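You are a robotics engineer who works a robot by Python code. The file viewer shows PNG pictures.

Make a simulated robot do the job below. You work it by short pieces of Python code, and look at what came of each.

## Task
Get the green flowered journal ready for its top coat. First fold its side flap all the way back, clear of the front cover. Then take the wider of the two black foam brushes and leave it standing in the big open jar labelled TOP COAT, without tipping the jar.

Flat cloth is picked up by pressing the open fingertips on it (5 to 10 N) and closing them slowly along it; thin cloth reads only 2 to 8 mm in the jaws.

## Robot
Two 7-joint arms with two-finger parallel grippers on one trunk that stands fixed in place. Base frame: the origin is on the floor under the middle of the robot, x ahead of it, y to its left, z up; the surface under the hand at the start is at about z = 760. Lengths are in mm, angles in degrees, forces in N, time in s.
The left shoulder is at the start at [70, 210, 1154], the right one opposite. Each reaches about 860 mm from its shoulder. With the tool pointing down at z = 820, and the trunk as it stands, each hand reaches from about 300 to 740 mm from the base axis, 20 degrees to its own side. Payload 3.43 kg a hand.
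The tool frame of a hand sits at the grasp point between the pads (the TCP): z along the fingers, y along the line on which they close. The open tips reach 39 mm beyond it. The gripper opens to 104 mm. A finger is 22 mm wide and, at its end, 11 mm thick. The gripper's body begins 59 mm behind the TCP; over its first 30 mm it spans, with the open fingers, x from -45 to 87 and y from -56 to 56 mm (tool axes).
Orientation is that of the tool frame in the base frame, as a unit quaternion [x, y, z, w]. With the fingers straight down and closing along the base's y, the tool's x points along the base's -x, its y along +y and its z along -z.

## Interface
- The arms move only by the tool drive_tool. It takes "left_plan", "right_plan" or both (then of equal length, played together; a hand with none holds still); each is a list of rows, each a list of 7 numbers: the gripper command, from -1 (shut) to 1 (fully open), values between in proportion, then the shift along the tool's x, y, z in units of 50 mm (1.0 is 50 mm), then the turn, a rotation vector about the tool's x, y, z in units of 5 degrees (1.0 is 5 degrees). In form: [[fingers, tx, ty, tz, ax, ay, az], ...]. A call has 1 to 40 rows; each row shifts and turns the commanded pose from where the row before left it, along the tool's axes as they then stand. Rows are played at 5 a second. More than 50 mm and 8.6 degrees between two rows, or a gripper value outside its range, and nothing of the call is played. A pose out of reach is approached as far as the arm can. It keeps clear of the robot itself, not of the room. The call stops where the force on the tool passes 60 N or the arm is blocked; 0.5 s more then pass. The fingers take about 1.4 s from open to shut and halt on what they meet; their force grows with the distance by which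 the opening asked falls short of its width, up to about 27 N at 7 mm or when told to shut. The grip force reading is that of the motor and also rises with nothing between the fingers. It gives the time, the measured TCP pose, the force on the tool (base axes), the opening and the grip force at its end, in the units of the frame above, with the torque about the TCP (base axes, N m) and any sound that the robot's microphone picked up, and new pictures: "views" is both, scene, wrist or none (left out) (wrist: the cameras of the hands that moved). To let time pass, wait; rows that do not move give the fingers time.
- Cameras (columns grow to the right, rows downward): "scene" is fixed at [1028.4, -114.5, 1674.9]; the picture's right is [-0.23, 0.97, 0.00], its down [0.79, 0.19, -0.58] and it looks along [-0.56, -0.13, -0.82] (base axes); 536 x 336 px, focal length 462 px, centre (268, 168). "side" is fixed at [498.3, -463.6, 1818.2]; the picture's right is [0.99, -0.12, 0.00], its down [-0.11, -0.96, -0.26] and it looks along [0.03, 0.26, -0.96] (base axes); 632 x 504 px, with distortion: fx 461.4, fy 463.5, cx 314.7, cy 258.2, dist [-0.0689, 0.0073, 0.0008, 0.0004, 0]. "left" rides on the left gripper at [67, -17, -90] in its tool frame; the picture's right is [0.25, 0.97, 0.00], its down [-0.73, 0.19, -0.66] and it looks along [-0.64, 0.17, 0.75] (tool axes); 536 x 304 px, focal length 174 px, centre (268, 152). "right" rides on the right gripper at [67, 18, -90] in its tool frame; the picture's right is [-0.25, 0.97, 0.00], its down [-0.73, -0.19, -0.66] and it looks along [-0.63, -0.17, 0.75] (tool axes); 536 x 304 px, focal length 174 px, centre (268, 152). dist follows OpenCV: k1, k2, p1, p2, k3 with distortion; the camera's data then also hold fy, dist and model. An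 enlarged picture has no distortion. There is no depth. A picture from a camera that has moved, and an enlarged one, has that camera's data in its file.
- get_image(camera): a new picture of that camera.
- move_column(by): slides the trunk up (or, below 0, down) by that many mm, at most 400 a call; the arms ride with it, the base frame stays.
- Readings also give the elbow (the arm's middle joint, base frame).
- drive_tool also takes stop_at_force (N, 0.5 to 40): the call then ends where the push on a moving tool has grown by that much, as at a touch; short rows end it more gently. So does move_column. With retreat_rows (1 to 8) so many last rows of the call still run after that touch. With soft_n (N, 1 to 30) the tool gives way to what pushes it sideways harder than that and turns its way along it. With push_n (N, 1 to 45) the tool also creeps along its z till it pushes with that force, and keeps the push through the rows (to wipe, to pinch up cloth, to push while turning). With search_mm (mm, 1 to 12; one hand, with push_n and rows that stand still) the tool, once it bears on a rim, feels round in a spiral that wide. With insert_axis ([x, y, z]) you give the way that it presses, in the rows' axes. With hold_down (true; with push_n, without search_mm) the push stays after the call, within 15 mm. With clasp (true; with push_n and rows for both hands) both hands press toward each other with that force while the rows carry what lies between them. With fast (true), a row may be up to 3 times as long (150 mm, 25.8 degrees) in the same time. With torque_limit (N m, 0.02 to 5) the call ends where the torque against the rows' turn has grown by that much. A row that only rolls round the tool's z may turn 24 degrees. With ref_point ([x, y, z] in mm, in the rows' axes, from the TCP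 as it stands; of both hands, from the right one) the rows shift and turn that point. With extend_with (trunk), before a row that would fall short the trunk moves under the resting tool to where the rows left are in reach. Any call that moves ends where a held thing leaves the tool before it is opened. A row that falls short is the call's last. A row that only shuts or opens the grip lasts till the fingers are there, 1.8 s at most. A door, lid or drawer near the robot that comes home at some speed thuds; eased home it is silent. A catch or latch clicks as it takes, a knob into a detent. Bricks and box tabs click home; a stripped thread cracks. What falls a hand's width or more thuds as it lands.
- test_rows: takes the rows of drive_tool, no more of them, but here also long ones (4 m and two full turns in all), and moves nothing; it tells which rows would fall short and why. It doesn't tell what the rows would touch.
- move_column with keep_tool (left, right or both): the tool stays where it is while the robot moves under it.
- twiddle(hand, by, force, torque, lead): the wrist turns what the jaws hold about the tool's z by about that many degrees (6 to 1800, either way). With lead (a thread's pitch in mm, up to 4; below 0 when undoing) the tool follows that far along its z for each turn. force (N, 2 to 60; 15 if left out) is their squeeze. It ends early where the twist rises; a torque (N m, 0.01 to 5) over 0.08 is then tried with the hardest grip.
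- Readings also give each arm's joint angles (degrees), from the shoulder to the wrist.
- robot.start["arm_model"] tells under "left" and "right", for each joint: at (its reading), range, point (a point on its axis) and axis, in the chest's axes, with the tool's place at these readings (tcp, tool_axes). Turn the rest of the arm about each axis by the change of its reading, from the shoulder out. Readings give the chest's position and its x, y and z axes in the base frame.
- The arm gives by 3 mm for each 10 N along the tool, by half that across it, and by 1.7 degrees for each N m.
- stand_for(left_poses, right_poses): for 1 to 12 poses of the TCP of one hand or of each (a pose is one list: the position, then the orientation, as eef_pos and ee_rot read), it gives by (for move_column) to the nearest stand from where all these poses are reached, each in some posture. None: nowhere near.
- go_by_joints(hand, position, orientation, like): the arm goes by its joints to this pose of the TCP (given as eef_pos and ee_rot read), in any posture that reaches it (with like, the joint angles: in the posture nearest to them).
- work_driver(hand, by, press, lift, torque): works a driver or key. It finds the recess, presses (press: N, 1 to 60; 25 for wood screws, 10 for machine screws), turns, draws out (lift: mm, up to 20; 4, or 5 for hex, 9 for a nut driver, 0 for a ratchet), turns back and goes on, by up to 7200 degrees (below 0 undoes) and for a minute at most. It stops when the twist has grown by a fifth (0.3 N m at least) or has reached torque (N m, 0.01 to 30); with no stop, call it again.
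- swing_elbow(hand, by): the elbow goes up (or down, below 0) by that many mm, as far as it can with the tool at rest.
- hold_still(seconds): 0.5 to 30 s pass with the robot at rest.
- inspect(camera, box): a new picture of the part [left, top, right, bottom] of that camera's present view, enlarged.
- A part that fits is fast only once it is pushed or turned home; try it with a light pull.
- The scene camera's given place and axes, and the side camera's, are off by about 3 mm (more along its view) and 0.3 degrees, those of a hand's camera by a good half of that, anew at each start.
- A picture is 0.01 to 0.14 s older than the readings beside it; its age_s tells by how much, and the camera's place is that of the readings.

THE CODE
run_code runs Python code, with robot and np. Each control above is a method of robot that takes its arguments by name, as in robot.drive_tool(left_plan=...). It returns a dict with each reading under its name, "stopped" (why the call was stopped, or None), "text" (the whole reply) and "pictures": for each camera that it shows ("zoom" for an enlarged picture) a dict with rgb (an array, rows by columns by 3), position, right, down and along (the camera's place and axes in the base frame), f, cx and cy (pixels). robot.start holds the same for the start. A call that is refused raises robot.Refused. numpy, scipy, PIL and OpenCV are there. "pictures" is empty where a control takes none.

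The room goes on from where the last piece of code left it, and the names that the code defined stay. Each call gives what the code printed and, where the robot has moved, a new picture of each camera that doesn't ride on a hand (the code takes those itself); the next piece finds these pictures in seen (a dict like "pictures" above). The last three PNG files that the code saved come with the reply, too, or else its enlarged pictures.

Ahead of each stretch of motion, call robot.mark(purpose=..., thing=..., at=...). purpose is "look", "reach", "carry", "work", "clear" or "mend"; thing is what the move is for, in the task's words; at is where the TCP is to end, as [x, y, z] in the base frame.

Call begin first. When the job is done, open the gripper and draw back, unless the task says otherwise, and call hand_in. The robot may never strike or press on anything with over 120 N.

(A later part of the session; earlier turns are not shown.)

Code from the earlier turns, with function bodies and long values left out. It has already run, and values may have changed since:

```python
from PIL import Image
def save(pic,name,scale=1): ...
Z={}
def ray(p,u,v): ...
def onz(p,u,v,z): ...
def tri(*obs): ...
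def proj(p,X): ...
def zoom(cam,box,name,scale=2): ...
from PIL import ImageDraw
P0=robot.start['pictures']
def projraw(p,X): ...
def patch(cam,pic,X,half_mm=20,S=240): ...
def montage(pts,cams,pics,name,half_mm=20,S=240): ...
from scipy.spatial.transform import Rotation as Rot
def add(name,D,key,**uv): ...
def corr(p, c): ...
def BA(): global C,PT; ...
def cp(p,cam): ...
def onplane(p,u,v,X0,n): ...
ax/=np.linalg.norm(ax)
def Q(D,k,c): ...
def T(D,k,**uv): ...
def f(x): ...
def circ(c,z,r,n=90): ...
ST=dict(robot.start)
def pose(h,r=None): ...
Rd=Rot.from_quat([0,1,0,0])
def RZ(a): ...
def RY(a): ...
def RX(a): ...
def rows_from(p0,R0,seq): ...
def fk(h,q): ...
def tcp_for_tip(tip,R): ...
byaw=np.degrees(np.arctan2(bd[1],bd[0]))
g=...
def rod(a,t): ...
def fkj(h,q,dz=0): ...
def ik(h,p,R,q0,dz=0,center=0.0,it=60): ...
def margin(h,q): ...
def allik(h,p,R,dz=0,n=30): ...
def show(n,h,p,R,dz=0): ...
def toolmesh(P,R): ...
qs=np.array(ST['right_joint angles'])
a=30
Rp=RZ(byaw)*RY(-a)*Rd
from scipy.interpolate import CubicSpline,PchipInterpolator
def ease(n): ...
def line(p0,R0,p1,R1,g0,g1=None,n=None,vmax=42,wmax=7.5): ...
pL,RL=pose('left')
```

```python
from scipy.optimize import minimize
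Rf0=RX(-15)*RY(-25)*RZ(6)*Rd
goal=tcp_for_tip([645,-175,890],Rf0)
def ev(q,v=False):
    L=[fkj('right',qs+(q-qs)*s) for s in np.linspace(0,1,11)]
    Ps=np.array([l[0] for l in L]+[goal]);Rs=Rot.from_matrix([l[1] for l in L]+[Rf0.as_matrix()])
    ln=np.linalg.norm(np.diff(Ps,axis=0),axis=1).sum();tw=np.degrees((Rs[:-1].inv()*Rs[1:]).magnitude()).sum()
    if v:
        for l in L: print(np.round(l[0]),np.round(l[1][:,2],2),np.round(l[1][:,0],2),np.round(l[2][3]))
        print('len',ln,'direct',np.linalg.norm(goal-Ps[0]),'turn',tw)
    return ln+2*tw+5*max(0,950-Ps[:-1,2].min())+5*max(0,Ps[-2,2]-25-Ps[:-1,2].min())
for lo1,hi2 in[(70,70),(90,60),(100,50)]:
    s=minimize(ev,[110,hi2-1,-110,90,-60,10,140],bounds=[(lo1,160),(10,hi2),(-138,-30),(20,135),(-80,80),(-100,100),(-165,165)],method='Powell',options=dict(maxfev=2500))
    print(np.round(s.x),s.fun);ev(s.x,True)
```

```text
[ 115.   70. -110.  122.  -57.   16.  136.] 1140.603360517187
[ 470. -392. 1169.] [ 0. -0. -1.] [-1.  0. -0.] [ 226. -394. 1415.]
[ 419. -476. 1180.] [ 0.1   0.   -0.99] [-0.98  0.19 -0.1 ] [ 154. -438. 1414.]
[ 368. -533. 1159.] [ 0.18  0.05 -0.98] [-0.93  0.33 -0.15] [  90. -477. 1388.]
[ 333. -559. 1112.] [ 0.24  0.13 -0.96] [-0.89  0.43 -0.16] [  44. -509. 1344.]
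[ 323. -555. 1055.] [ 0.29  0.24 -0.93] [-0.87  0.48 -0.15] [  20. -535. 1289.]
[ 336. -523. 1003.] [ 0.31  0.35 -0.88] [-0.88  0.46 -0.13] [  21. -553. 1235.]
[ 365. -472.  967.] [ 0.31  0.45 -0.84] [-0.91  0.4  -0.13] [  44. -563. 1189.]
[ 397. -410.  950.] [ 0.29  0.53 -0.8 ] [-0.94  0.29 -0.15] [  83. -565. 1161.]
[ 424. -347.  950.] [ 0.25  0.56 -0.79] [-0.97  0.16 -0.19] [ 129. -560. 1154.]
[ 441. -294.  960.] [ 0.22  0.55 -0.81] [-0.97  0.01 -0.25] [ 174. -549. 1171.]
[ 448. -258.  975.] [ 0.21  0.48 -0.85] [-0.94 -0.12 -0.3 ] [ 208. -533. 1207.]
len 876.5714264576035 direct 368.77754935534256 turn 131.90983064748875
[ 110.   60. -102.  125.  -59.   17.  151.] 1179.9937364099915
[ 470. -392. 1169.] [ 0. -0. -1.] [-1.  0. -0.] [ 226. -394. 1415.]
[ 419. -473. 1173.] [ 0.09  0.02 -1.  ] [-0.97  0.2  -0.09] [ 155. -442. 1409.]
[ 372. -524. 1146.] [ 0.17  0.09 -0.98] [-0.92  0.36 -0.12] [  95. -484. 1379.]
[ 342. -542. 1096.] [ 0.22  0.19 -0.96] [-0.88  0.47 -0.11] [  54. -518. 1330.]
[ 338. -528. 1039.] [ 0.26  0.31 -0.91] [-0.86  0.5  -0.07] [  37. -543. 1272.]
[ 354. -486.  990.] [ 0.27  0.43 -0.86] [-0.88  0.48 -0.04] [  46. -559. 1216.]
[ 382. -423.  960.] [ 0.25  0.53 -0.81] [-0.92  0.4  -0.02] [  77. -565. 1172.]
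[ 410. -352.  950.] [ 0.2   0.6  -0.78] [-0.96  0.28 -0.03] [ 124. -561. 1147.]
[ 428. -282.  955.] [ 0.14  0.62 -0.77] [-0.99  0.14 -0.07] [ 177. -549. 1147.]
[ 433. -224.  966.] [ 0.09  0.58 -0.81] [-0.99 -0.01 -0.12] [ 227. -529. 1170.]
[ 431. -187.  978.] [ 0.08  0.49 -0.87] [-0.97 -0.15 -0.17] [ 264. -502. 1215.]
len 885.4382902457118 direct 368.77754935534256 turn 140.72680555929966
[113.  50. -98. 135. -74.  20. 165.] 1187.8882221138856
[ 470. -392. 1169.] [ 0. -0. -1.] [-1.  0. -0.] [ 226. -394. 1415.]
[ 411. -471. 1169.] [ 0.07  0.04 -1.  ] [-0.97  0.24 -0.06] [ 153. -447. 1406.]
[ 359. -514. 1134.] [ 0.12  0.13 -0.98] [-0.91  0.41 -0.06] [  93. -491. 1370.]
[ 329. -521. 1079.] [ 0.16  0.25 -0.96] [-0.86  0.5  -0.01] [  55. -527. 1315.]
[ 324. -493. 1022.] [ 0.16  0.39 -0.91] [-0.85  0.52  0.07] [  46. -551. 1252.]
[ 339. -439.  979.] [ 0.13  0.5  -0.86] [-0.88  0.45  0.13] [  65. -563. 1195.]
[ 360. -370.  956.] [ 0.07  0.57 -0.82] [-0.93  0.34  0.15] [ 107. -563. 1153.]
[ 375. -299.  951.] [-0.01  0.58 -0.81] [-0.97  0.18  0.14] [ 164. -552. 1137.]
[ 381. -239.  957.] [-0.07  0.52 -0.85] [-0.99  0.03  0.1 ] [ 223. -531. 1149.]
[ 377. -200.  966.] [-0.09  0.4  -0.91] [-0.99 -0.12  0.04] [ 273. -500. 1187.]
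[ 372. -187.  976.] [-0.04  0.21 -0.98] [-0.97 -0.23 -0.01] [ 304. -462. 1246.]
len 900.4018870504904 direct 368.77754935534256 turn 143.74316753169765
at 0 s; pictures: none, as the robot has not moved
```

```python
def follow(h,q,pa,Ra,pb,Rb,n=8):
    for p,R,_ in line(pa,Ra,pb,Rb,0,n=n): q,e=ik(h,p,R,q,it=15)
    return q,e
def ev2(q,qa,v=False):
    L=[fkj('right',qa+(q-qa)*s) for s in np.linspace(0,1,9)]
    Ps=np.array([l[0] for l in L]+[goal]);Rs=[l[1] for l in L]+[Rf0.as_matrix()]
    ln=np.linalg.norm(np.diff(Ps,axis=0),axis=1).sum();tw=sum(np.degrees(np.arccos(np.clip((np.trace(A.T@B)-1)/2,-1,1))) for A,B in zip(Rs[:-1],Rs[1:]))
    if v:
        for l in L: print('   ',np.round(l[0]),np.round(l[1][:,2],2),np.round(l[1][:,0],2),np.round(l[2][3]))
        print('   len',round(ln),'direct',round(np.linalg.norm(goal-Ps[0])),'turn',round(tw))
    return ln+2*tw+5*max(0,920-Ps[:-1,2].min())+5*max(0,min(Ps[0,2],Ps[-2,2])-30-Ps[:-1,2].min())
def best2(qa,hi2=70,lo1=85):
    return minimize(ev2,[100,hi2-5,-100,110,-50,-10,140],args=(qa,),bounds=[(lo1,160),(10,hi2),(-138,-30),(20,135),(-80,80),(-100,100),(-165,165)],method='SLSQP')
pS,RS,_,_=fkj('right',qs);RS=Rot.from_matrix(RS)
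for pa,fw,sx in[([450,-400,1000],35,10),([470,-390,1000],45,10),([440,-380,960],35,10),([430,-400,960],25,10),([450,-360,980],40,20),([480,-380,1040],50,15),([500,-370,960],40,0)]:
    Ra=RX(sx)*RY(-fw)*Rd
    qa,e=follow('right',qs,pS,RS,pa,Ra)
    s=best2(qa)
    print(pa,fw,sx,np.round(qa),round(e),'->',np.round(s.x),round(s.fun+np.linalg.norm(pa-pS)+2*np.degrees((RS.inv()*Ra).magnitude())));ev2(s.x,qa,True)
```

```text
[450, -400, 1000] 35 10 [-15.  95.  28. 127. -65.  -4. 133.] 0 -> [ 85.  70. -75. 126. -71. -21. 133.] 683
    [ 450. -400. 1000.] [ 0.57  0.14 -0.81] [-0.82  0.1  -0.56] [ 107. -562. 1188.]
    [ 447. -408.  988.] [ 0.58  0.14 -0.8 ] [-0.81  0.15 -0.57] [ 100. -564. 1170.]
    [ 449. -406.  975.] [ 0.59  0.14 -0.8 ] [-0.81  0.18 -0.57] [ 101. -564. 1151.]
    [ 454. -395.  963.] [ 0.59  0.16 -0.79] [-0.8   0.18 -0.57] [ 110. -562. 1133.]
    [ 464. -379.  955.] [ 0.59  0.18 -0.79] [-0.81  0.17 -0.57] [ 127. -559. 1121.]
    [ 475. -359.  950.] [ 0.59  0.19 -0.79] [-0.81  0.13 -0.58] [ 148. -554. 1115.]
    [ 488. -339.  951.] [ 0.59  0.19 -0.79] [-0.81  0.06 -0.59] [ 173. -548. 1117.]
    [ 500. -322.  956.] [ 0.59  0.18 -0.79] [-0.8  -0.01 -0.6 ] [ 197. -541. 1128.]
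    [ 511. -313.  965.] [ 0.6   0.13 -0.79] [-0.78 -0.1  -0.62] [ 219. -533. 1148.]
   len 344 direct 304 turn 49
[470, -390, 1000] 45 10 [-19.  91.  29. 131. -57. -16. 131.] 0 -> [ 85.  70. -80. 127. -61. -29. 130.] 677
    [ 470. -390. 1000.] [ 0.71  0.12 -0.7 ] [-0.71  0.12 -0.7 ] [ 102. -564. 1164.]
    [ 469. -394.  988.] [ 0.71  0.12 -0.7 ] [-0.7   0.16 -0.69] [  99. -564. 1148.]
    [ 472. -390.  975.] [ 0.71  0.13 -0.69] [-0.7   0.19 -0.68] [ 103. -563. 1131.]
    [ 479. -378.  964.] [ 0.7   0.14 -0.7 ] [-0.71  0.19 -0.68] [ 115. -561. 1117.]
    [ 488. -360.  956.] [ 0.7   0.16 -0.7 ] [-0.72  0.17 -0.68] [ 132. -557. 1108.]
    [ 498. -340.  951.] [ 0.69  0.18 -0.7 ] [-0.72  0.13 -0.68] [ 154. -552. 1105.]
    [ 509. -322.  951.] [ 0.69  0.19 -0.7 ] [-0.72  0.07 -0.69] [ 177. -546. 1111.]
    [ 519. -307.  954.] [ 0.68  0.17 -0.71] [-0.72 -0.   -0.7 ] [ 200. -539. 1124.]
    [ 529. -301.  962.] [ 0.69  0.14 -0.71] [-0.71 -0.09 -0.7 ] [ 219. -532. 1146.]
   len 314 direct 285 turn 51
[440, -380, 960] 35 10 [-23.  94.  28. 132. -59. -12. 135.] 0 -> [ 85.  70. -78. 128. -68. -23. 134.] 708
    [ 440. -380.  960.] [ 0.57  0.14 -0.81] [-0.82  0.1  -0.56] [ 109. -562. 1178.]
    [ 438. -389.  952.] [ 0.58  0.13 -0.8 ] [-0.81  0.15 -0.57] [ 101. -564. 1161.]
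    [ 440. -387.  943.] [ 0.59  0.14 -0.8 ] [-0.81  0.18 -0.57] [ 101. -564. 1143.]
    [ 446. -377.  935.] [ 0.59  0.16 -0.79] [-0.8   0.18 -0.57] [ 110. -562. 1126.]
    [ 455. -361.  929.] [ 0.59  0.18 -0.79] [-0.81  0.17 -0.57] [ 126. -559. 1114.]
    [ 467. -342.  928.] [ 0.59  0.2  -0.78] [-0.81  0.13 -0.58] [ 148. -554. 1108.]
    [ 479. -324.  931.] [ 0.59  0.2  -0.78] [-0.81  0.06 -0.59] [ 173. -548. 1111.]
    [ 492. -310.  938.] [ 0.59  0.18 -0.79] [-0.8  -0.02 -0.6 ] [ 198. -540. 1124.]
    [ 504. -303.  950.] [ 0.6   0.14 -0.79] [-0.78 -0.11 -0.62] [ 219. -532. 1146.]
   len 326 direct 288 turn 50
[430, -400, 960] 25 10 [-22.  99.  26. 125. -64.   0. 133.] 0 -> [ 85.  70. -75. 126. -73. -17. 134.] 732
    [ 430. -400.  960.] [ 0.42  0.16 -0.89] [-0.91  0.07 -0.42] [ 120. -558. 1205.]
    [ 424. -413.  953.] [ 0.45  0.15 -0.88] [-0.89  0.13 -0.43] [ 105. -562. 1187.]
    [ 423. -413.  943.] [ 0.47  0.15 -0.87] [-0.88  0.17 -0.44] [  99. -564. 1166.]
    [ 428. -404.  934.] [ 0.48  0.17 -0.86] [-0.87  0.19 -0.45] [ 104. -564. 1145.]
    [ 438. -386.  927.] [ 0.49  0.19 -0.85] [-0.87  0.17 -0.46] [ 118. -561. 1127.]
    [ 451. -365.  925.] [ 0.49  0.21 -0.84] [-0.87  0.13 -0.48] [ 140. -556. 1117.]
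    [ 466. -343.  929.] [ 0.5   0.21 -0.84] [-0.86  0.07 -0.5 ] [ 167. -550. 1117.]
    [ 481. -324.  939.] [ 0.51  0.19 -0.84] [-0.85 -0.01 -0.53] [ 194. -542. 1127.]
    [ 496. -312.  954.] [ 0.53  0.15 -0.83] [-0.83 -0.11 -0.55] [ 219. -533. 1148.]
   len 363 direct 309 turn 52
[450, -360, 980] 40 20 [-22.  88.  31. 132. -56.  -9. 136.] 0 -> [ 85.  70. -80. 128. -62. -24. 136.] 676
    [ 450. -360.  980.] [ 0.64  0.26 -0.72] [-0.77  0.22 -0.6 ] [  95. -564. 1145.]
    [ 452. -361.  970.] [ 0.65  0.26 -0.72] [-0.76  0.25 -0.6 ] [  96. -564. 1131.]
    [ 458. -355.  960.] [ 0.65  0.26 -0.71] [-0.76  0.26 -0.59] [ 104. -562. 1117.]
    [ 465. -343.  952.] [ 0.65  0.27 -0.71] [-0.76  0.26 -0.59] [ 117. -559. 1105.]
    [ 474. -327.  946.] [ 0.64  0.28 -0.71] [-0.77  0.24 -0.59] [ 136. -555. 1099.]
    [ 485. -311.  944.] [ 0.63  0.29 -0.72] [-0.77  0.19 -0.6 ] [ 158. -550. 1099.]
    [ 495. -297.  944.] [ 0.63  0.28 -0.73] [-0.78  0.13 -0.62] [ 180. -545. 1107.]
    [ 505. -288.  948.] [ 0.63  0.25 -0.74] [-0.77  0.06 -0.63] [ 202. -539. 1123.]
    [ 515. -287.  956.] [ 0.63  0.2  -0.75] [-0.76 -0.02 -0.65] [ 219. -532. 1146.]
   len 291 direct 270 turn 52
[480, -380, 1040] 50 15 [-16.  90.  32. 131. -57. -14. 136.] 0 -> [ 85.  70. -81. 127. -55. -31. 129.] 653
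    [ 480. -380. 1040.] [ 0.77  0.17 -0.62] [-0.64  0.2  -0.74] [  99. -564. 1162.]
    [ 482. -384. 1025.] [ 0.77  0.16 -0.62] [-0.64  0.23 -0.73] [  98. -564. 1146.]
    [ 486. -379. 1009.] [ 0.77  0.16 -0.62] [-0.64  0.25 -0.73] [ 105. -563. 1130.]
    [ 493. -367.  996.] [ 0.76  0.18 -0.62] [-0.65  0.25 -0.72] [ 117. -560. 1117.]
    [ 503. -349.  985.] [ 0.76  0.2  -0.62] [-0.65  0.23 -0.72] [ 135. -556. 1108.]
    [ 513. -329.  977.] [ 0.75  0.21 -0.63] [-0.66  0.19 -0.73] [ 156. -551. 1106.]
    [ 522. -310.  973.] [ 0.74  0.21 -0.64] [-0.67  0.13 -0.73] [ 179. -546. 1111.]
    [ 531. -296.  972.] [ 0.74  0.2  -0.64] [-0.66  0.05 -0.75] [ 201. -539. 1124.]
    [ 540. -289.  974.] [ 0.74  0.17 -0.65] [-0.66 -0.04 -0.75] [ 219. -532. 1145.]
   len 308 direct 285 turn 56
[500, -370, 960] 40 0 [-40. 112.  32. 128. -45. -25. 137.] 0 -> [  85.   66. -134.  135.   64.  -64.   40.] 814
    [ 500. -370.  960.] [ 0.64 -0.   -0.77] [-0.77  0.   -0.64] [ 184. -533. 1247.]
    [ 498. -398.  966.] [ 0.75 -0.   -0.67] [-0.67  0.01 -0.75] [ 140. -549. 1234.]
    [ 496. -411.  965.] [ 0.83 -0.01 -0.56] [-0.56  0.04 -0.83] [ 109. -559. 1206.]
    [ 497. -410.  960.] [ 0.89 -0.03 -0.46] [-0.45  0.07 -0.89] [  94. -564. 1170.]
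    [ 502. -395.  954.] [ 0.93 -0.04 -0.38] [-0.37  0.09 -0.92] [  99. -564. 1133.]
    [ 509. -371.  949.] [ 0.94 -0.06 -0.33] [-0.32  0.09 -0.94] [ 120. -558. 1104.]
    [ 515. -345.  946.] [ 0.95 -0.07 -0.31] [-0.31  0.06 -0.95] [ 154. -549. 1090.]
    [ 520. -327.  947.] [ 0.95 -0.08 -0.31] [-0.32 -0.03 -0.95] [ 193. -538. 1094.]
    [ 522. -326.  953.] [ 0.94 -0.12 -0.33] [-0.35 -0.16 -0.92] [ 229. -526. 1118.]
   len 336 direct 244 turn 93
at 0 s; pictures: none, as the robot has not moved
```

```python
CMD={h:pose(h) for h in('left','right')}
def brief(r,hs=('right',)):
    print('t',r['time_s'],'stopped',r['stopped'])
    for h in hs:
        print(h,{k[len(h)+1:]:v for k,v in r.items() if k.startswith(h+'_')})
    print({k:v for k,v in r.items() if not k.startswith(('left_','right_')) and k not in('text','pictures','time_s','stopped','chest axes')})
def drive(test=True,**kw):
    seqs={h:kw.pop(h) for h in('left','right') if h in kw}
    pl={h+'_plan':rows_from(*CMD[h],s) for h,s in seqs.items()}
    if test:
        t=robot.test_rows(**pl)['text']
        if 'every row is in reach' not in t: raise RuntimeError(t)
    r=robot.drive_tool(**pl,**kw);ST.update(r)
    for h,s in seqs.items():
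        CMD[h]=pose(h) if r['stopped'] else (np.array(s[-1][0],float),s[-1][1])
        print(h,'err',pose(h)[0]-s[-1][0],round(np.degrees((pose(h)[1]*s[-1][1].inv()).magnitude()),2))
    brief(r,seqs);return r
pa=np.array([460,-375,1010.]);Ra=RX(15)*RY(-40)*Rd
robot.mark(purpose='reach',thing='side flap of the green flowered journal',at=pa.tolist())
r=drive(right=line(*CMD['right'],pa,Ra,-1,n=9),left=line(*CMD['left'],[515,170,1126],RZ(30)*RL,1,n=9))
print(r['text'])
qa=np.array(ST['right_joint angles']);s=best2(qa);print(np.round(s.x));ev2(s.x,qa,True)
PL=robot.get_image(camera='left')['pictures']['left'];u,v=projraw(PL,[643,-9,805]);print(u,v)
p=zoom('left',[int(u-40),max(0,int(v-28)),int(u+40),int(v+28)],'lab3')
```

```text
left err [-1.5  1.3 -0.6] 0.42
right err [-1.   0.3  2.2] 0.25
t 3.1 stopped None
left {'eef_pos': [513.5, 171.3, 1125.4], 'ee_rot': [-0.259, 0.966, -0.002, -0.002], 'force': [-0.3, -0.3, 0.7], 'torque': [-0.01, 0.0, 0.02], 'finger_gap': 104.0, 'grasp_force': 0.1, 'joint angles': [147.7, 14.5, -143.8, 95.3, -51.6, 52.0, -168.2], 'elbow': [278.9, 282.0, 1434.3]}
right {'eef_pos': [459.0, -374.7, 1012.2], 'ee_rot': [0.046, 0.932, 0.124, 0.338], 'force': [-0.3, 0.3, -0.5], 'torque': [0.02, -0.01, 0.01], 'finger_gap': 0.1, 'grasp_force': 24.4, 'joint angles': [-12.3, 93.0, 26.5, 131.2, -60.7, -7.0, 138.6], 'elbow': [104.4, -562.7, 1181.1]}
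{"left joints allow a turn about the tool's z of": [0.0, -350.0], "right joints allow a turn about the tool's z of": [30.0, -310.0], 'trunk travel left (down, up)': [-649.0, 291.0], 'chest position': [1.6, -1.2, 1153.7]}
time_s: 3.1
left_eef_pos: [513.5, 171.3, 1125.4]
left_ee_rot: [-0.259, 0.966, -0.002, -0.002]
left_force: [-0.3, -0.3, 0.7]
left_torque: [-0.01, 0.0, 0.02]
left_finger_gap: 104.0
left_grasp_force: 0.1
left_joint angles: [147.7, 14.5, -143.8, 95.3, -51.6, 52.0, -168.2]
left_elbow: [278.9, 282.0, 1434.3]
right_eef_pos: [459.0, -374.7, 1012.2]
right_ee_rot: [0.046, 0.932, 0.124, 0.338]
right_force: [-0.3, 0.3, -0.5]
right_torque: [0.02, -0.01, 0.01]
right_finger_gap: 0.1
right_grasp_force: 24.4
right_joint angles: [-12.3, 93.0, 26.5, 131.2, -60.7, -7.0, 138.6]
right_elbow: [104.4, -562.7, 1181.1]
left joints allow a turn about the tool's z of: [0.0, -350.0]
right joints allow a turn about the tool's z of: [30.0, -310.0]
trunk travel left (down, up): [-649.0, 291.0]
chest position: [1.6, -1.2, 1153.7]
chest axes: [[1.0, 0.0, -0.0029], [0.0, 1.0, 0.0014], [0.0029, -0.0014, 1.0]]
[ 85.  70. -76. 127. -66. -23. 134.]
    [ 452. -373. 1013.] [ 0.64  0.2  -0.74] [-0.77  0.17 -0.62] [ 101. -563. 1180.]
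    [ 453. -380. 1001.] [ 0.65  0.19 -0.74] [-0.76  0.21 -0.62] [  97. -564. 1162.]
    [ 456. -378.  989.] [ 0.65  0.19 -0.73] [-0.75  0.23 -0.61] [ 100. -563. 1144.]
    [ 463. -368.  977.] [ 0.65  0.21 -0.73] [-0.76  0.23 -0.61] [ 111. -561. 1129.]
    [ 472. -353.  968.] [ 0.65  0.22 -0.73] [-0.76  0.21 -0.61] [ 128. -558. 1118.]
    [ 482. -335.  963.] [ 0.64  0.23 -0.73] [-0.77  0.17 -0.62] [ 149. -553. 1114.]
    [ 493. -318.  961.] [ 0.64  0.23 -0.74] [-0.77  0.11 -0.63] [ 173. -547. 1117.]
    [ 504. -304.  964.] [ 0.63  0.21 -0.74] [-0.76  0.03 -0.64] [ 196. -540. 1129.]
    [ 515. -297.  970.] [ 0.64  0.17 -0.75] [-0.75 -0.06 -0.66] [ 216. -532. 1148.]
   len 317 direct 286 turn 52
154.28232057851682 26.11880508116508
at 3 s; pictures: scene, side, lab3.png
```

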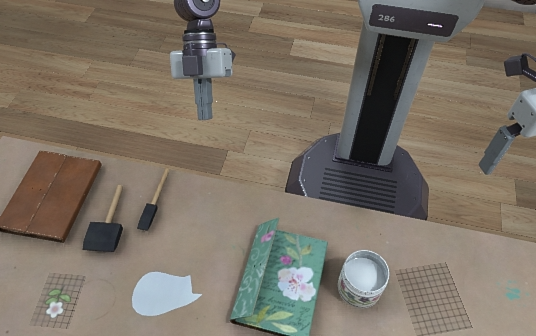

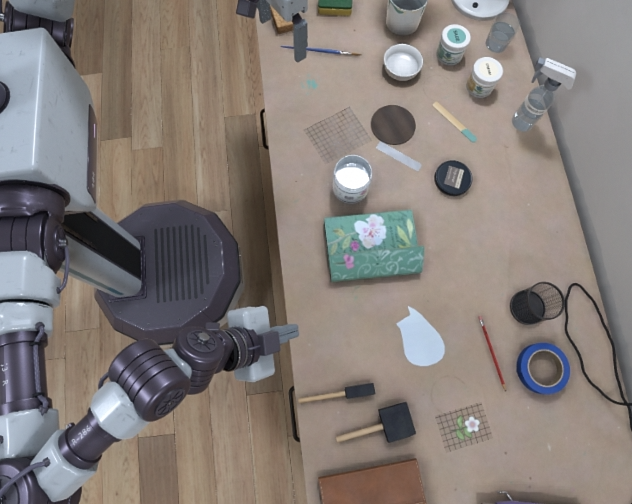

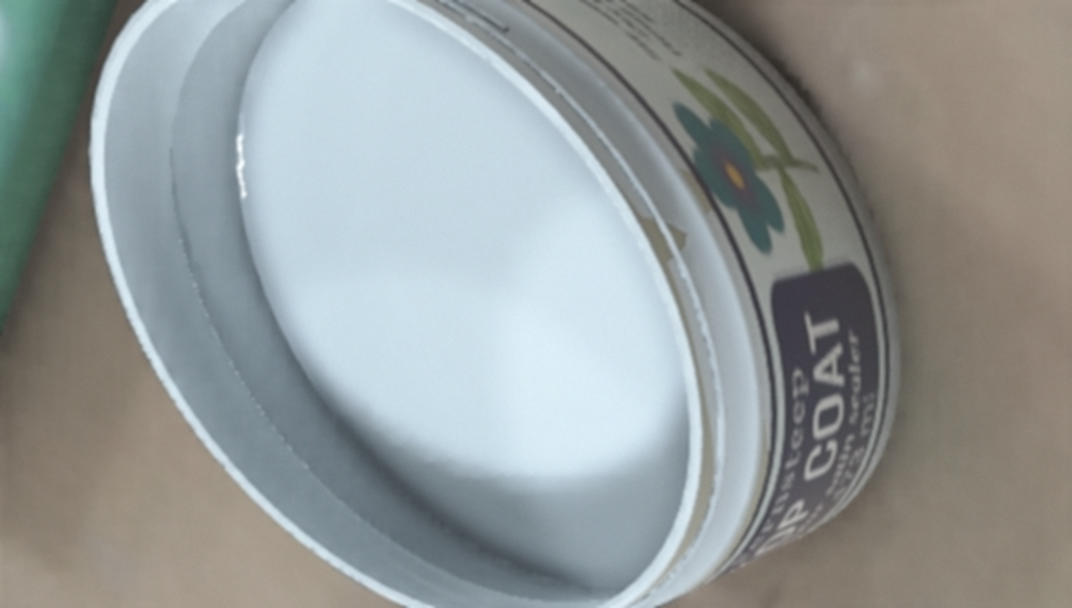

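```python
def pics(cs): return {c:robot.get_image(camera=c)['pictures'][c] for c in cs}
P1=pics(['scene','side','right'])
pr,Rr=pose('right')
D4=montage({'tip':pr+Rr.apply([0,0,40])},['scene','side','right'],P1,'m4.png',half_mm=32,S=400)
im=Image.open('m4.png');d=ImageDraw.Draw(im)
for c in('scene','side','right'):
    q=Q(D4,'tip',c)
    for z,col in[(39,'red'),(49,'yellow'),(59,'cyan')]:
        uv=proj(q,pr+Rr.apply([[-11,-11,z],[-11,11,z],[11,11,z],[11,-11,z],[-11,-11,z]]))
        d.line([tuple(a) for a in uv],fill=col)
im.save('m4.png');save(P1['right'],'r1.png',2)
```

```text
at 3 s; pictures: m4.png, r1.png
```

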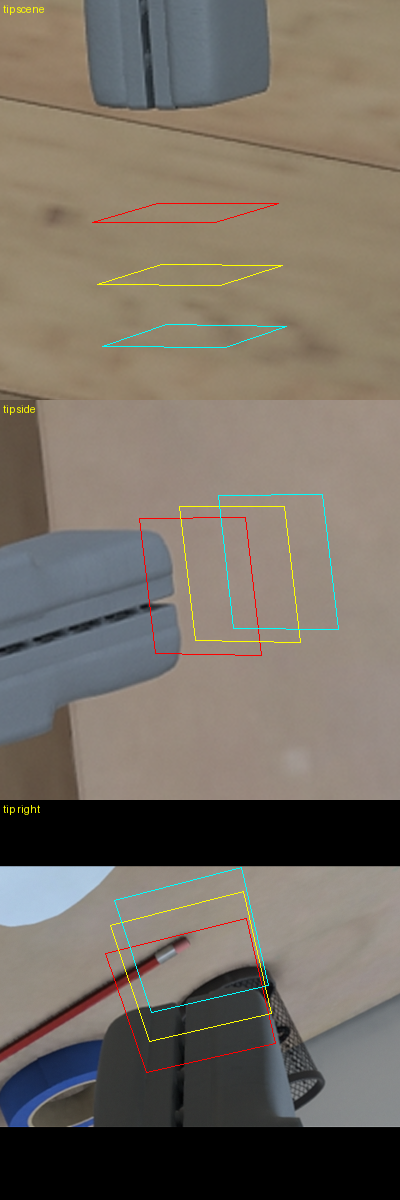

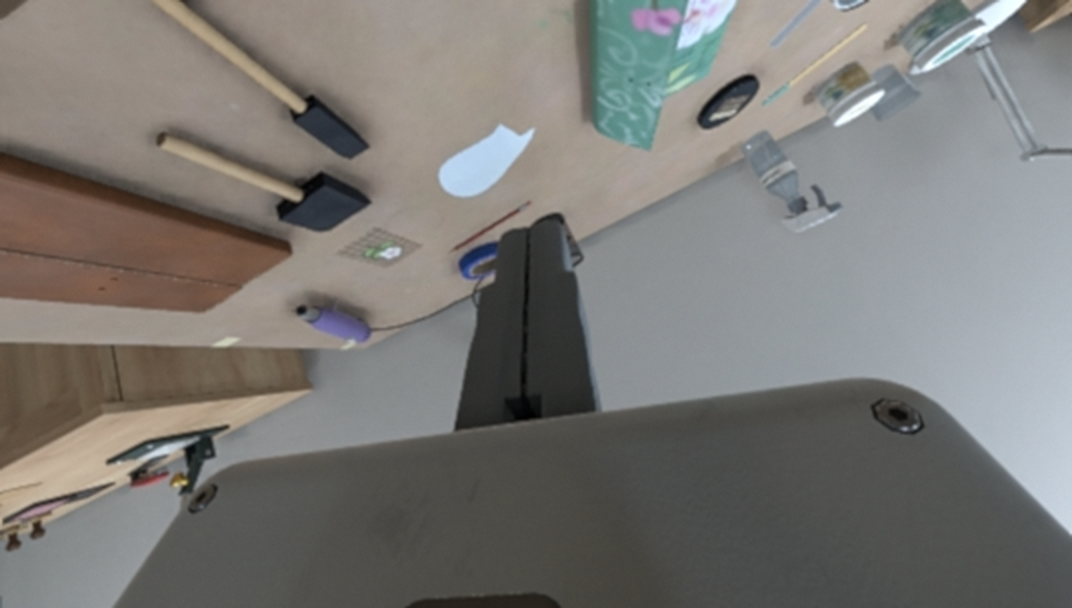

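```python
def totool(X,h='right',r=None):
    p,R=pose(h,r);return R.inv().apply(np.array(X)-p)
X,e=T(D4,'tip',scene=(150,108),side=(175,600));print('shut tip back edge',totool(X),e)
print('shut tip cam edge',totool(onplane(Q(D4,'tip','right'),180,1001,pr+Rr.apply([10,0,0]),Rr.apply([1,0,0]))))
# open right fingers at the start
q=cp(Z['fing'],'scene');ps,Rs=pose('right',robot.start)
for uv,y in[((322,533),-52),((354,472),-52),((781,612),52),((290,215),-52),((252,275),-52)]:
    print('open',totool(onplane(q,uv[0]/2,uv[1]/2,ps+Rs.apply([0,y,0]),Rs.apply([0,1,0])),r=robot.start),
       totool(onplane(q,uv[0]/2,uv[1]/2,ps+Rs.apply([-10 if uv[0] in(322,781,252) else 10,0,0]),Rs.apply([1,0,0])),r=robot.start))
q=cp(P0['right'],'right')
for uv,y in[((408,236),-52),((672,168),52)]:
    print('open wrist',totool(onplane(q,uv[0]/2,uv[1]/2,ps+Rs.apply([10,0,0]),Rs.apply([1,0,0])),r=robot.start))
p=zoom('scene',[160,40,250,125],'fing2');p=zoom('side',[220,300,310,385],'fing3');p=zoom('scene',[470,85,536,180],'fing4')
```

```text
shut tip back edge [-10.56   1.06  20.78] [0.4, 0.4]
shut tip cam edge [10.    0.89 20.42]
open [-10.96 -52.    39.92] [-10.   -52.59  40.89]
open [  8.51 -52.    39.15] [ 10.   -52.88  40.59]
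open [-7.54 52.   43.53] [-10.    53.03  41.05]
open [  8.7  -52.   -29.57] [ 10.   -52.77 -28.47]
open [-11.58 -52.   -29.92] [-10.   -52.97 -28.52]
open wrist [ 10.   -49.66  35.05]
open wrist [10.   54.17 38.58]
at 3 s; pictures: fing2.png, fing3.png, fing4.png
```

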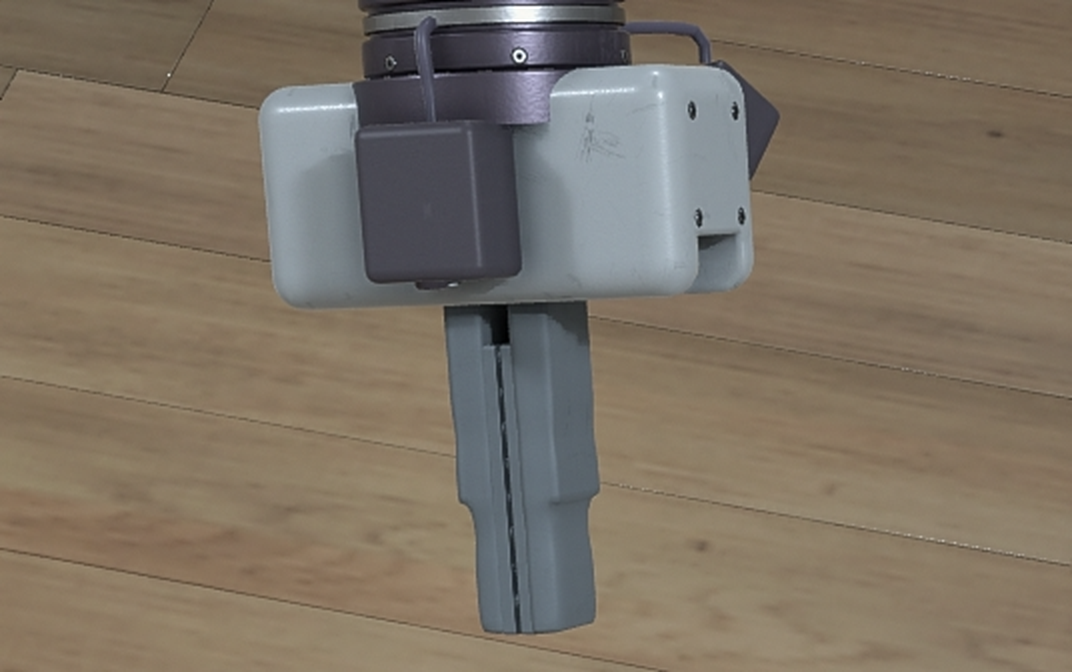

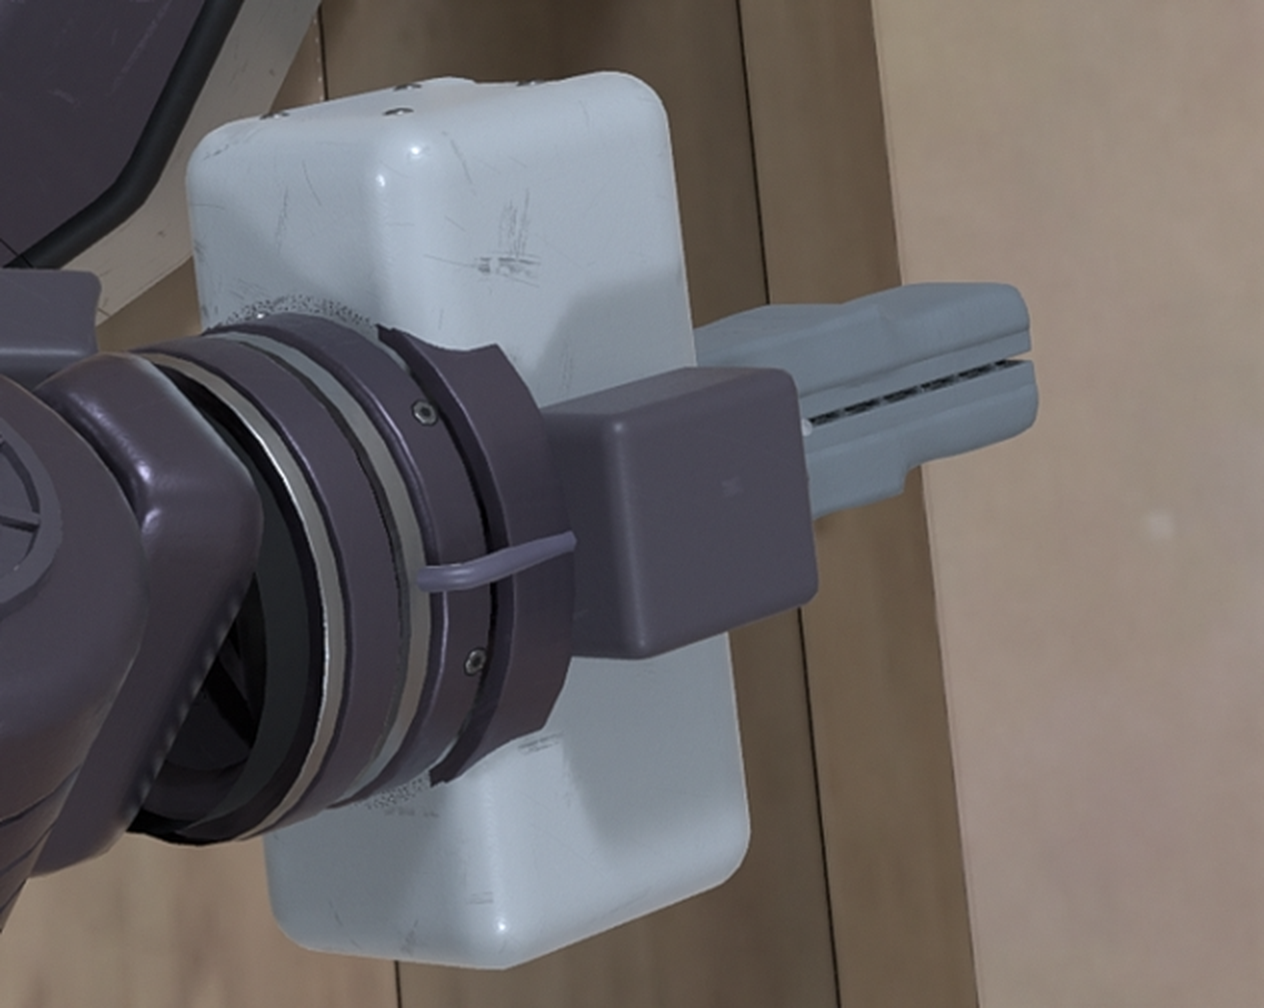

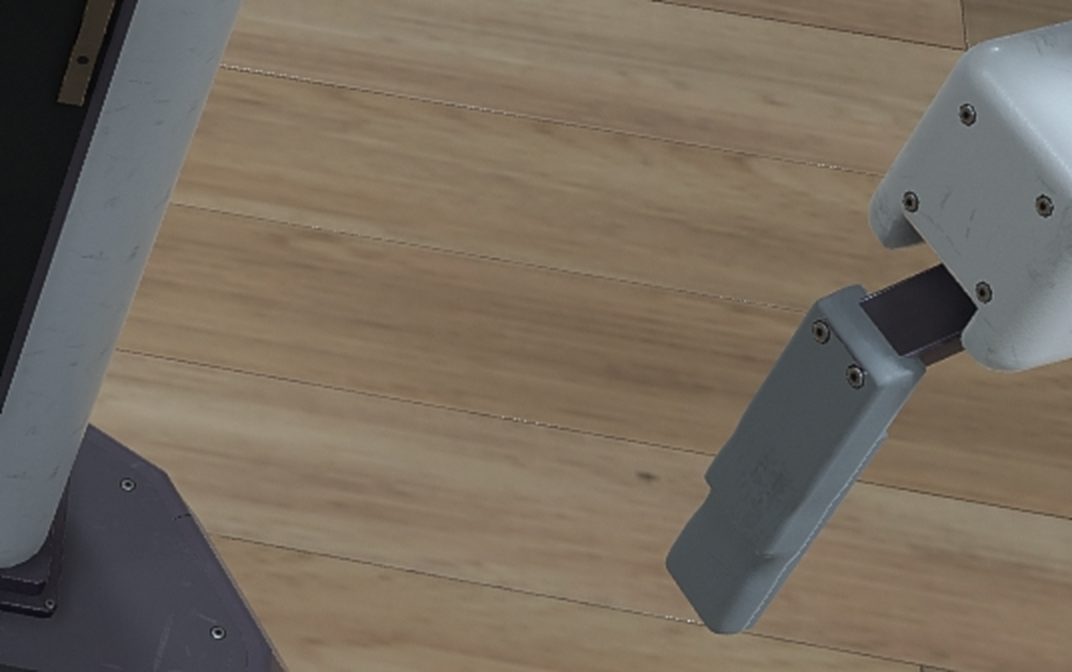

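```python
def tipz(gap): return 20.3+19*gap/104
def tcp_for_tip(tip,R,gap=0): return np.array(tip,float)-R.apply([0,0,tipz(gap)])
off=pose('right')[0]-fkj('right',qa)[0];print(off)
pb=np.array([530,-280,965.]);Rb=RX(7)*RY(-37)*RZ(4)*Rd
qb,e=ik('right',pb-off,Rb,[88,66,-82,127,-64,-23,134]);print(qb,e);ev2(qb,qa,True)
q=qb;pp,RR=pb,Rb
Rf1=RY(-25)*RZ(0)*Rd
for tip,R in[([650,-172,870],Rf0),([660,-180,824],Rf0),([660,-240,842],Rf0),([660,-300,768],Rf1)]:
    p=tcp_for_tip(tip,R);q,e=follow('right',q,pp,RR,p,R);pp,RR=p,R;print(np.round(q),e)
```

```text
[ 6.53 -1.85 -1.25]
[ 92.07  61.79 -82.93 125.86 -73.85 -24.25 148.35] 0.04904540556488342
    [ 452. -373. 1013.] [ 0.64  0.2  -0.74] [-0.77  0.17 -0.62] [ 101. -563. 1180.]
    [ 451. -381.  996.] [ 0.64  0.19 -0.74] [-0.76  0.25 -0.6 ] [  97. -564. 1156.]
    [ 454. -376.  978.] [ 0.64  0.2  -0.74] [-0.76  0.3  -0.58] [ 104. -562. 1132.]
    [ 462. -361.  962.] [ 0.63  0.22 -0.75] [-0.77  0.32 -0.55] [ 121. -559. 1113.]
    [ 473. -338.  951.] [ 0.61  0.24 -0.75] [-0.79  0.3  -0.54] [ 146. -552. 1101.]
    [ 485. -314.  946.] [ 0.6   0.24 -0.77] [-0.8   0.26 -0.54] [ 177. -543. 1100.]
    [ 498. -293.  947.] [ 0.58  0.23 -0.78] [-0.81  0.19 -0.55] [ 209. -533. 1110.]
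    [ 511. -280.  953.] [ 0.59  0.18 -0.79] [-0.81  0.1  -0.58] [ 238. -521. 1132.]
    [ 523. -278.  966.] [ 0.6   0.1  -0.79] [-0.8  0.  -0.6] [ 261. -507. 1165.]
   len 339 direct 286 turn 58
[ 91.  19. -96.  78. -84. -27. 139.] 0.0038052612758417495
[ 87.  19. -98.  73. -77. -29. 134.] 0.023513571975017383
[ 89.  27. -98.  77. -76. -28. 130.] 0.02058869830317815
[ 78.  40. -94.  73. -54. -18. 118.] 0.0004822654506642635
at 3 s; pictures: none, as the robot has not moved
```

```python
robot.mark(purpose='reach',thing='side flap of the green flowered journal',at=pb.tolist())
r=robot.go_by_joints(hand='right',position=pb.tolist(),orientation=Rb.as_quat().tolist(),like=[95,61.5,-88,126,-70,-24,147])
ST.update(r);brief(r);print(r['text'][-400:]);CMD['right']=pose('right')
seq=[(tcp_for_tip(t,R),R,-1) for t,R in[([650,-172,870],Rf0),([660,-180,824],Rf0),([660,-240,842],Rf0),([660,-300,768],Rf1)]]
print(robot.test_rows(right_plan=rows_from(*CMD['right'],seq))['text'])
```

```text
t 7.2 stopped None
right {'eef_pos': [529.5, -279.5, 965.3], 'ee_rot': [-0.013, 0.946, 0.048, 0.32], 'force': [-0.5, -0.8, -0.5], 'torque': [0.0, -0.03, -0.04], 'finger_gap': 0.1, 'grasp_force': 24.5, 'joint angles': [98.8, 62.0, -92.0, 126.3, -69.5, -23.9, 149.0], 'elbow': [259.9, -506.9, 1179.9]}
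{'trunk travel left (down, up)': [-649.0, 291.0], 'chest position': [4.3, -0.2, 1152.2]}
.013, 0.946, 0.048, 0.32]
right_force: [-0.5, -0.8, -0.5]
right_torque: [0.0, -0.03, -0.04]
right_finger_gap: 0.1
right_grasp_force: 24.5
right_joint angles: [98.8, 62.0, -92.0, 126.3, -69.5, -23.9, 149.0]
right_elbow: [259.9, -506.9, 1179.9]
trunk travel left (down, up): [-649.0, 291.0]
chest position: [4.3, -0.2, 1152.2]
chest axes: [[1.0, 0.0, -0.0036], [0.0, 1.0, 0.001], [0.0036, -0.001, 1.0]]
every row is in reach
at 7 s; pictures: scene, side
```

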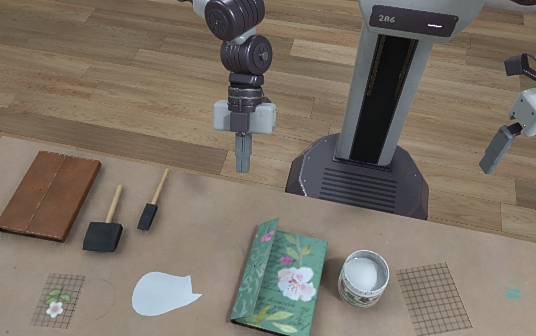

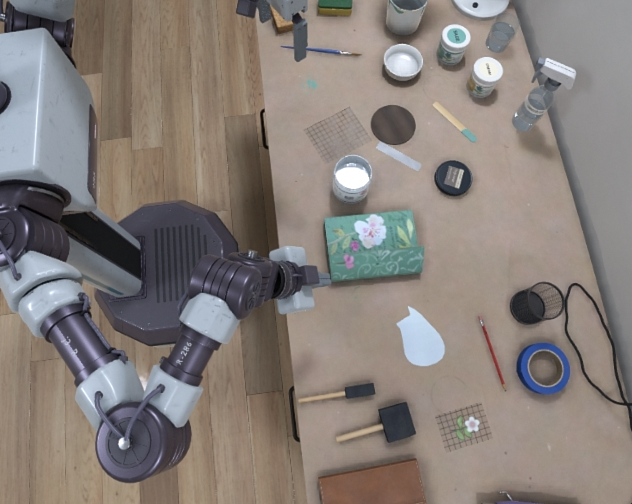

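```python
from scipy.spatial.transform import RotationSpline
def spl(h,wps,g0,ref=None):
    # wps: (rows since the last, point, R, grip); point is that of ref (tool coords)
    ref=np.zeros(3) if ref is None else np.array(ref,float)
    p0,R0=CMD[h]
    t=np.cumsum([0]+[w[0] for w in wps])
    P=PchipInterpolator(t,np.array([p0+R0.apply(ref)]+[w[1] for w in wps],float))
    W=PchipInterpolator(t,np.array([np.zeros(3)]+[(R0.inv()*w[2]).as_rotvec() for w in wps]))
    G=[g0]+[w[3] for w in wps];out=[]
    for k in range(1,t[-1]+1):
        R=R0*Rot.from_rotvec(W(k));out.append((P(k)-R.apply(ref),R,float(np.interp(k,t,G))))
    return out
def steps(h,seq):
    a=np.array(rows_from(*CMD[h],seq));print('mm',np.round(np.linalg.norm(a[:,1:4],axis=1)*50),'deg',np.round(np.linalg.norm(a[:,4:],axis=1)*5,1))
TIP=[0,0,20.3]
Rf0=RX(-15)*RY(-22)*RZ(3)*Rd
Rm=RX(-10)*RY(-25)*RZ(3)*Rd
seq=spl('right',[(6,[640,-183,885],Rm,-1),(2,[657,-173,845],Rf0,-1),(2,[660,-181,822],Rf0,-1)],-1,TIP)
steps('right',seq)
robot.mark(purpose='reach',thing='side flap of the green flowered journal',at=seq[-1][0].tolist())
r=drive(right=seq)
if not r['stopped'] and np.linalg.norm(pose('right')[0]-seq[-1][0])<4:
    Rf05=RX(-13)*RY(-22)*RZ(3)*Rd
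    seq=spl('right',[(1,[660,-190,822],Rf0,-1),(3,[660,-213,834],Rf0,-1),(3,[660,-236,839],Rf05,-1)],-1,TIP)
    robot.mark(purpose='work',thing='side flap of the green flowered journal',at=tcp_for_tip([660,-303,768],RY(-15)*Rd).tolist())
    r=drive(right=seq,views='wrist')
    save(r['pictures']['right'],'r2.png',2)
p=zoom('scene',[190,190,345,336],'j2_scene');p=zoom('side',[310,190,450,320],'j2_side')
```

```text
mm [32. 30. 27. 25. 23. 21. 24. 21. 14. 11.] deg [3.8 3.6 3.5 3.4 3.2 3.1 3.7 2.1 0.  0. ]
right err [ 0.1  -0.17 -1.08] 0.25
t 10.3 stopped None
right {'eef_pos': [652.5, -176.3, 839.1], 'ee_rot': [-0.05, 0.973, -0.132, 0.184], 'force': [-0.6, -0.1, 0.1], 'torque': [0.01, 0.01, 0.02], 'finger_gap': 0.1, 'grasp_force': 24.5, 'joint angles': [94.3, 15.6, -113.9, 74.0, -70.1, -16.2, 143.6], 'elbow': [418.6, -278.9, 1170.7]}
{"right joints allow a turn about the tool's z of": [40.0, -330.0], 'trunk travel left (down, up)': [-649.0, 291.0], 'chest position': [4.3, 0.5, 1154.7]}
right err [-0.2  -1.43  1.26] 0.39
t 12.1 stopped None
right {'eef_pos': [652.2, -233.2, 858.6], 'ee_rot': [-0.048, 0.975, -0.118, 0.184], 'force': [-0.3, -0.9, 0.3], 'torque': [0.02, -0.01, -0.04], 'finger_gap': 0.1, 'grasp_force': 24.5, 'joint angles': [97.3, 24.4, -114.5, 78.8, -67.6, -14.8, 139.1], 'elbow': [402.5, -331.2, 1187.0]}
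{"right joints allow a turn about the tool's z of": [40.0, -320.0], 'trunk travel left (down, up)': [-649.0, 291.0], 'chest position': [5.0, 0.2, 1154.1]}
at 12 s; pictures: scene, side, r2.png, j2_scene.png, j2_side.png
```

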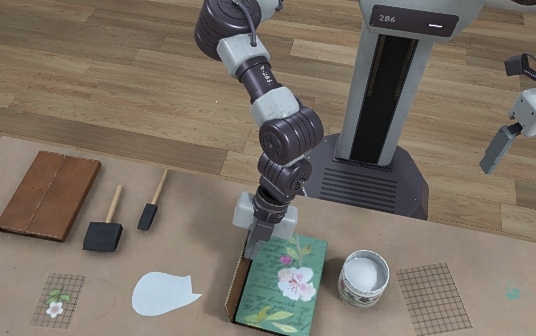

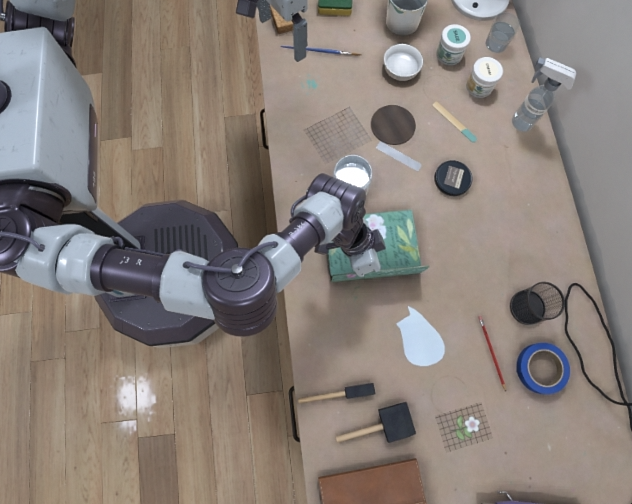

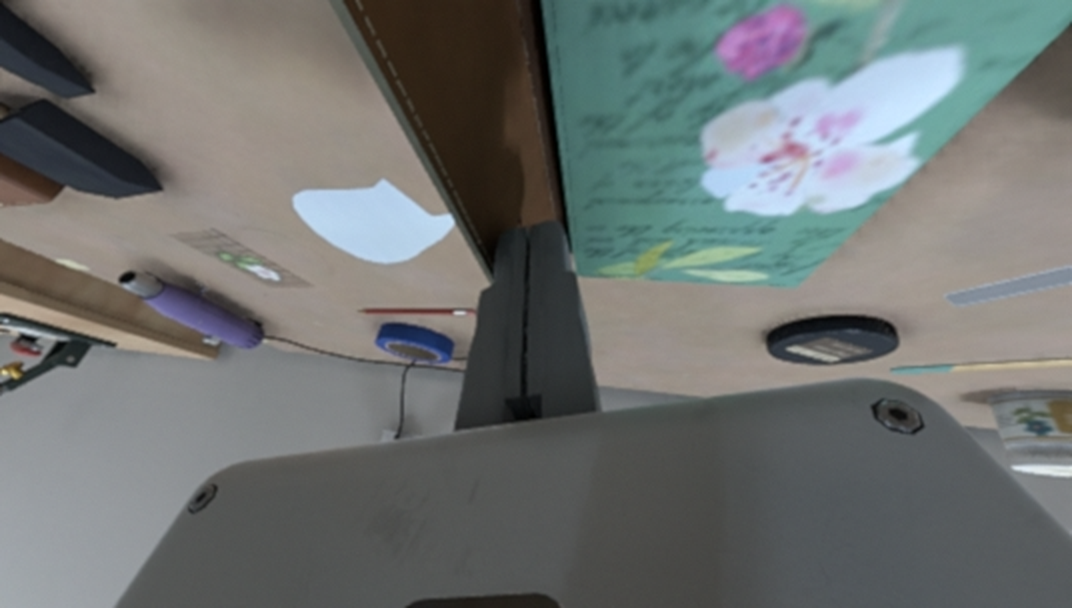

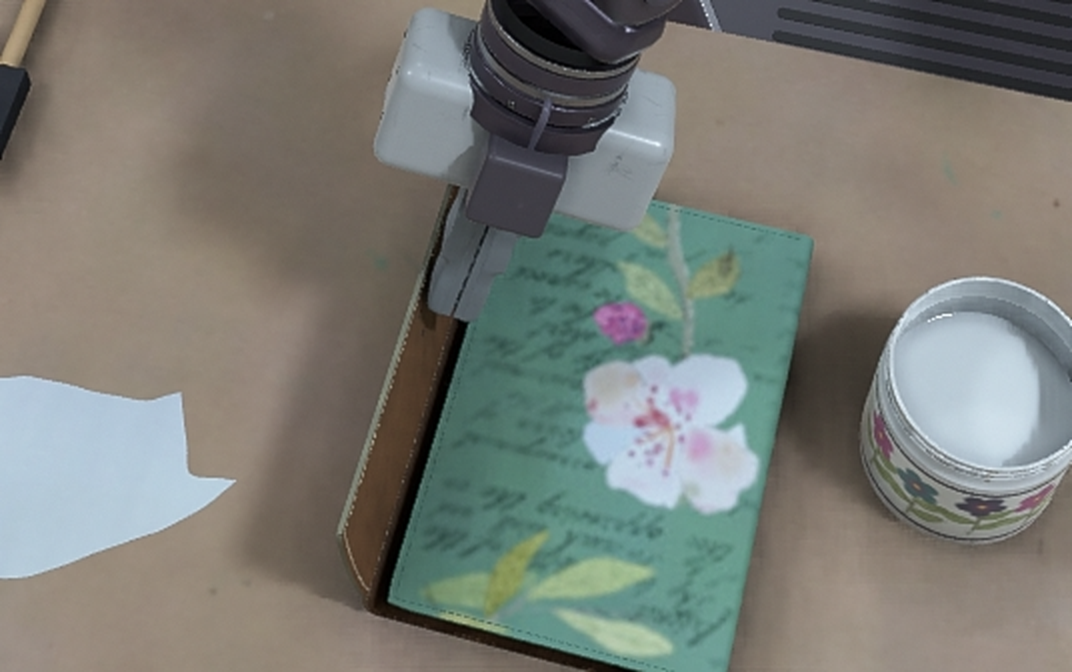

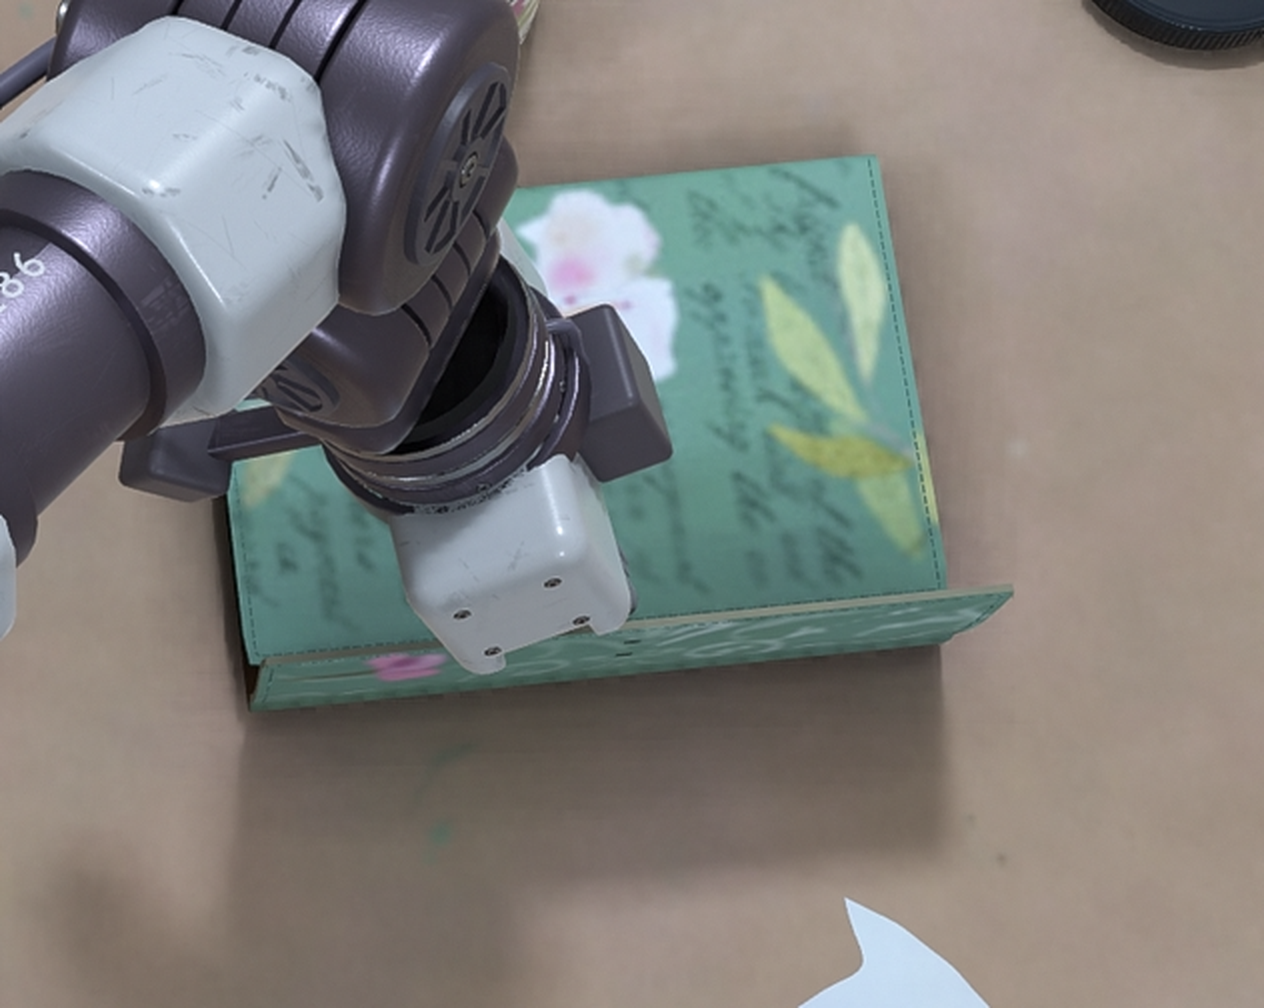

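```python
p=zoom('scene',[210,295,260,330],'j2_end')
print(tri((cp(Z['j2_scene'],'scene'),341/2,535/2),(cp(Z['j2_side'],'side'),1012/2,588/2)))
q=cp(Z['j2_scene'],'scene')
for uv in[(341,535),(347,568),(366,595),(370,608),(388,598)]: print(onplane(q,uv[0]/2,uv[1]/2,PT['tipF']+ax*2,ax))
```

```text
(array([ 774.  , -251.45,  852.15]), [0.2, 0.2])
[ 776.03 -250.59  858.33]
[ 776.02 -251.09  818.18]
[ 776.16 -245.    788.22]
[ 776.18 -244.35  771.2 ]
[ 776.4  -235.19  792.26]
at 12 s; pictures: j2_end.png
```

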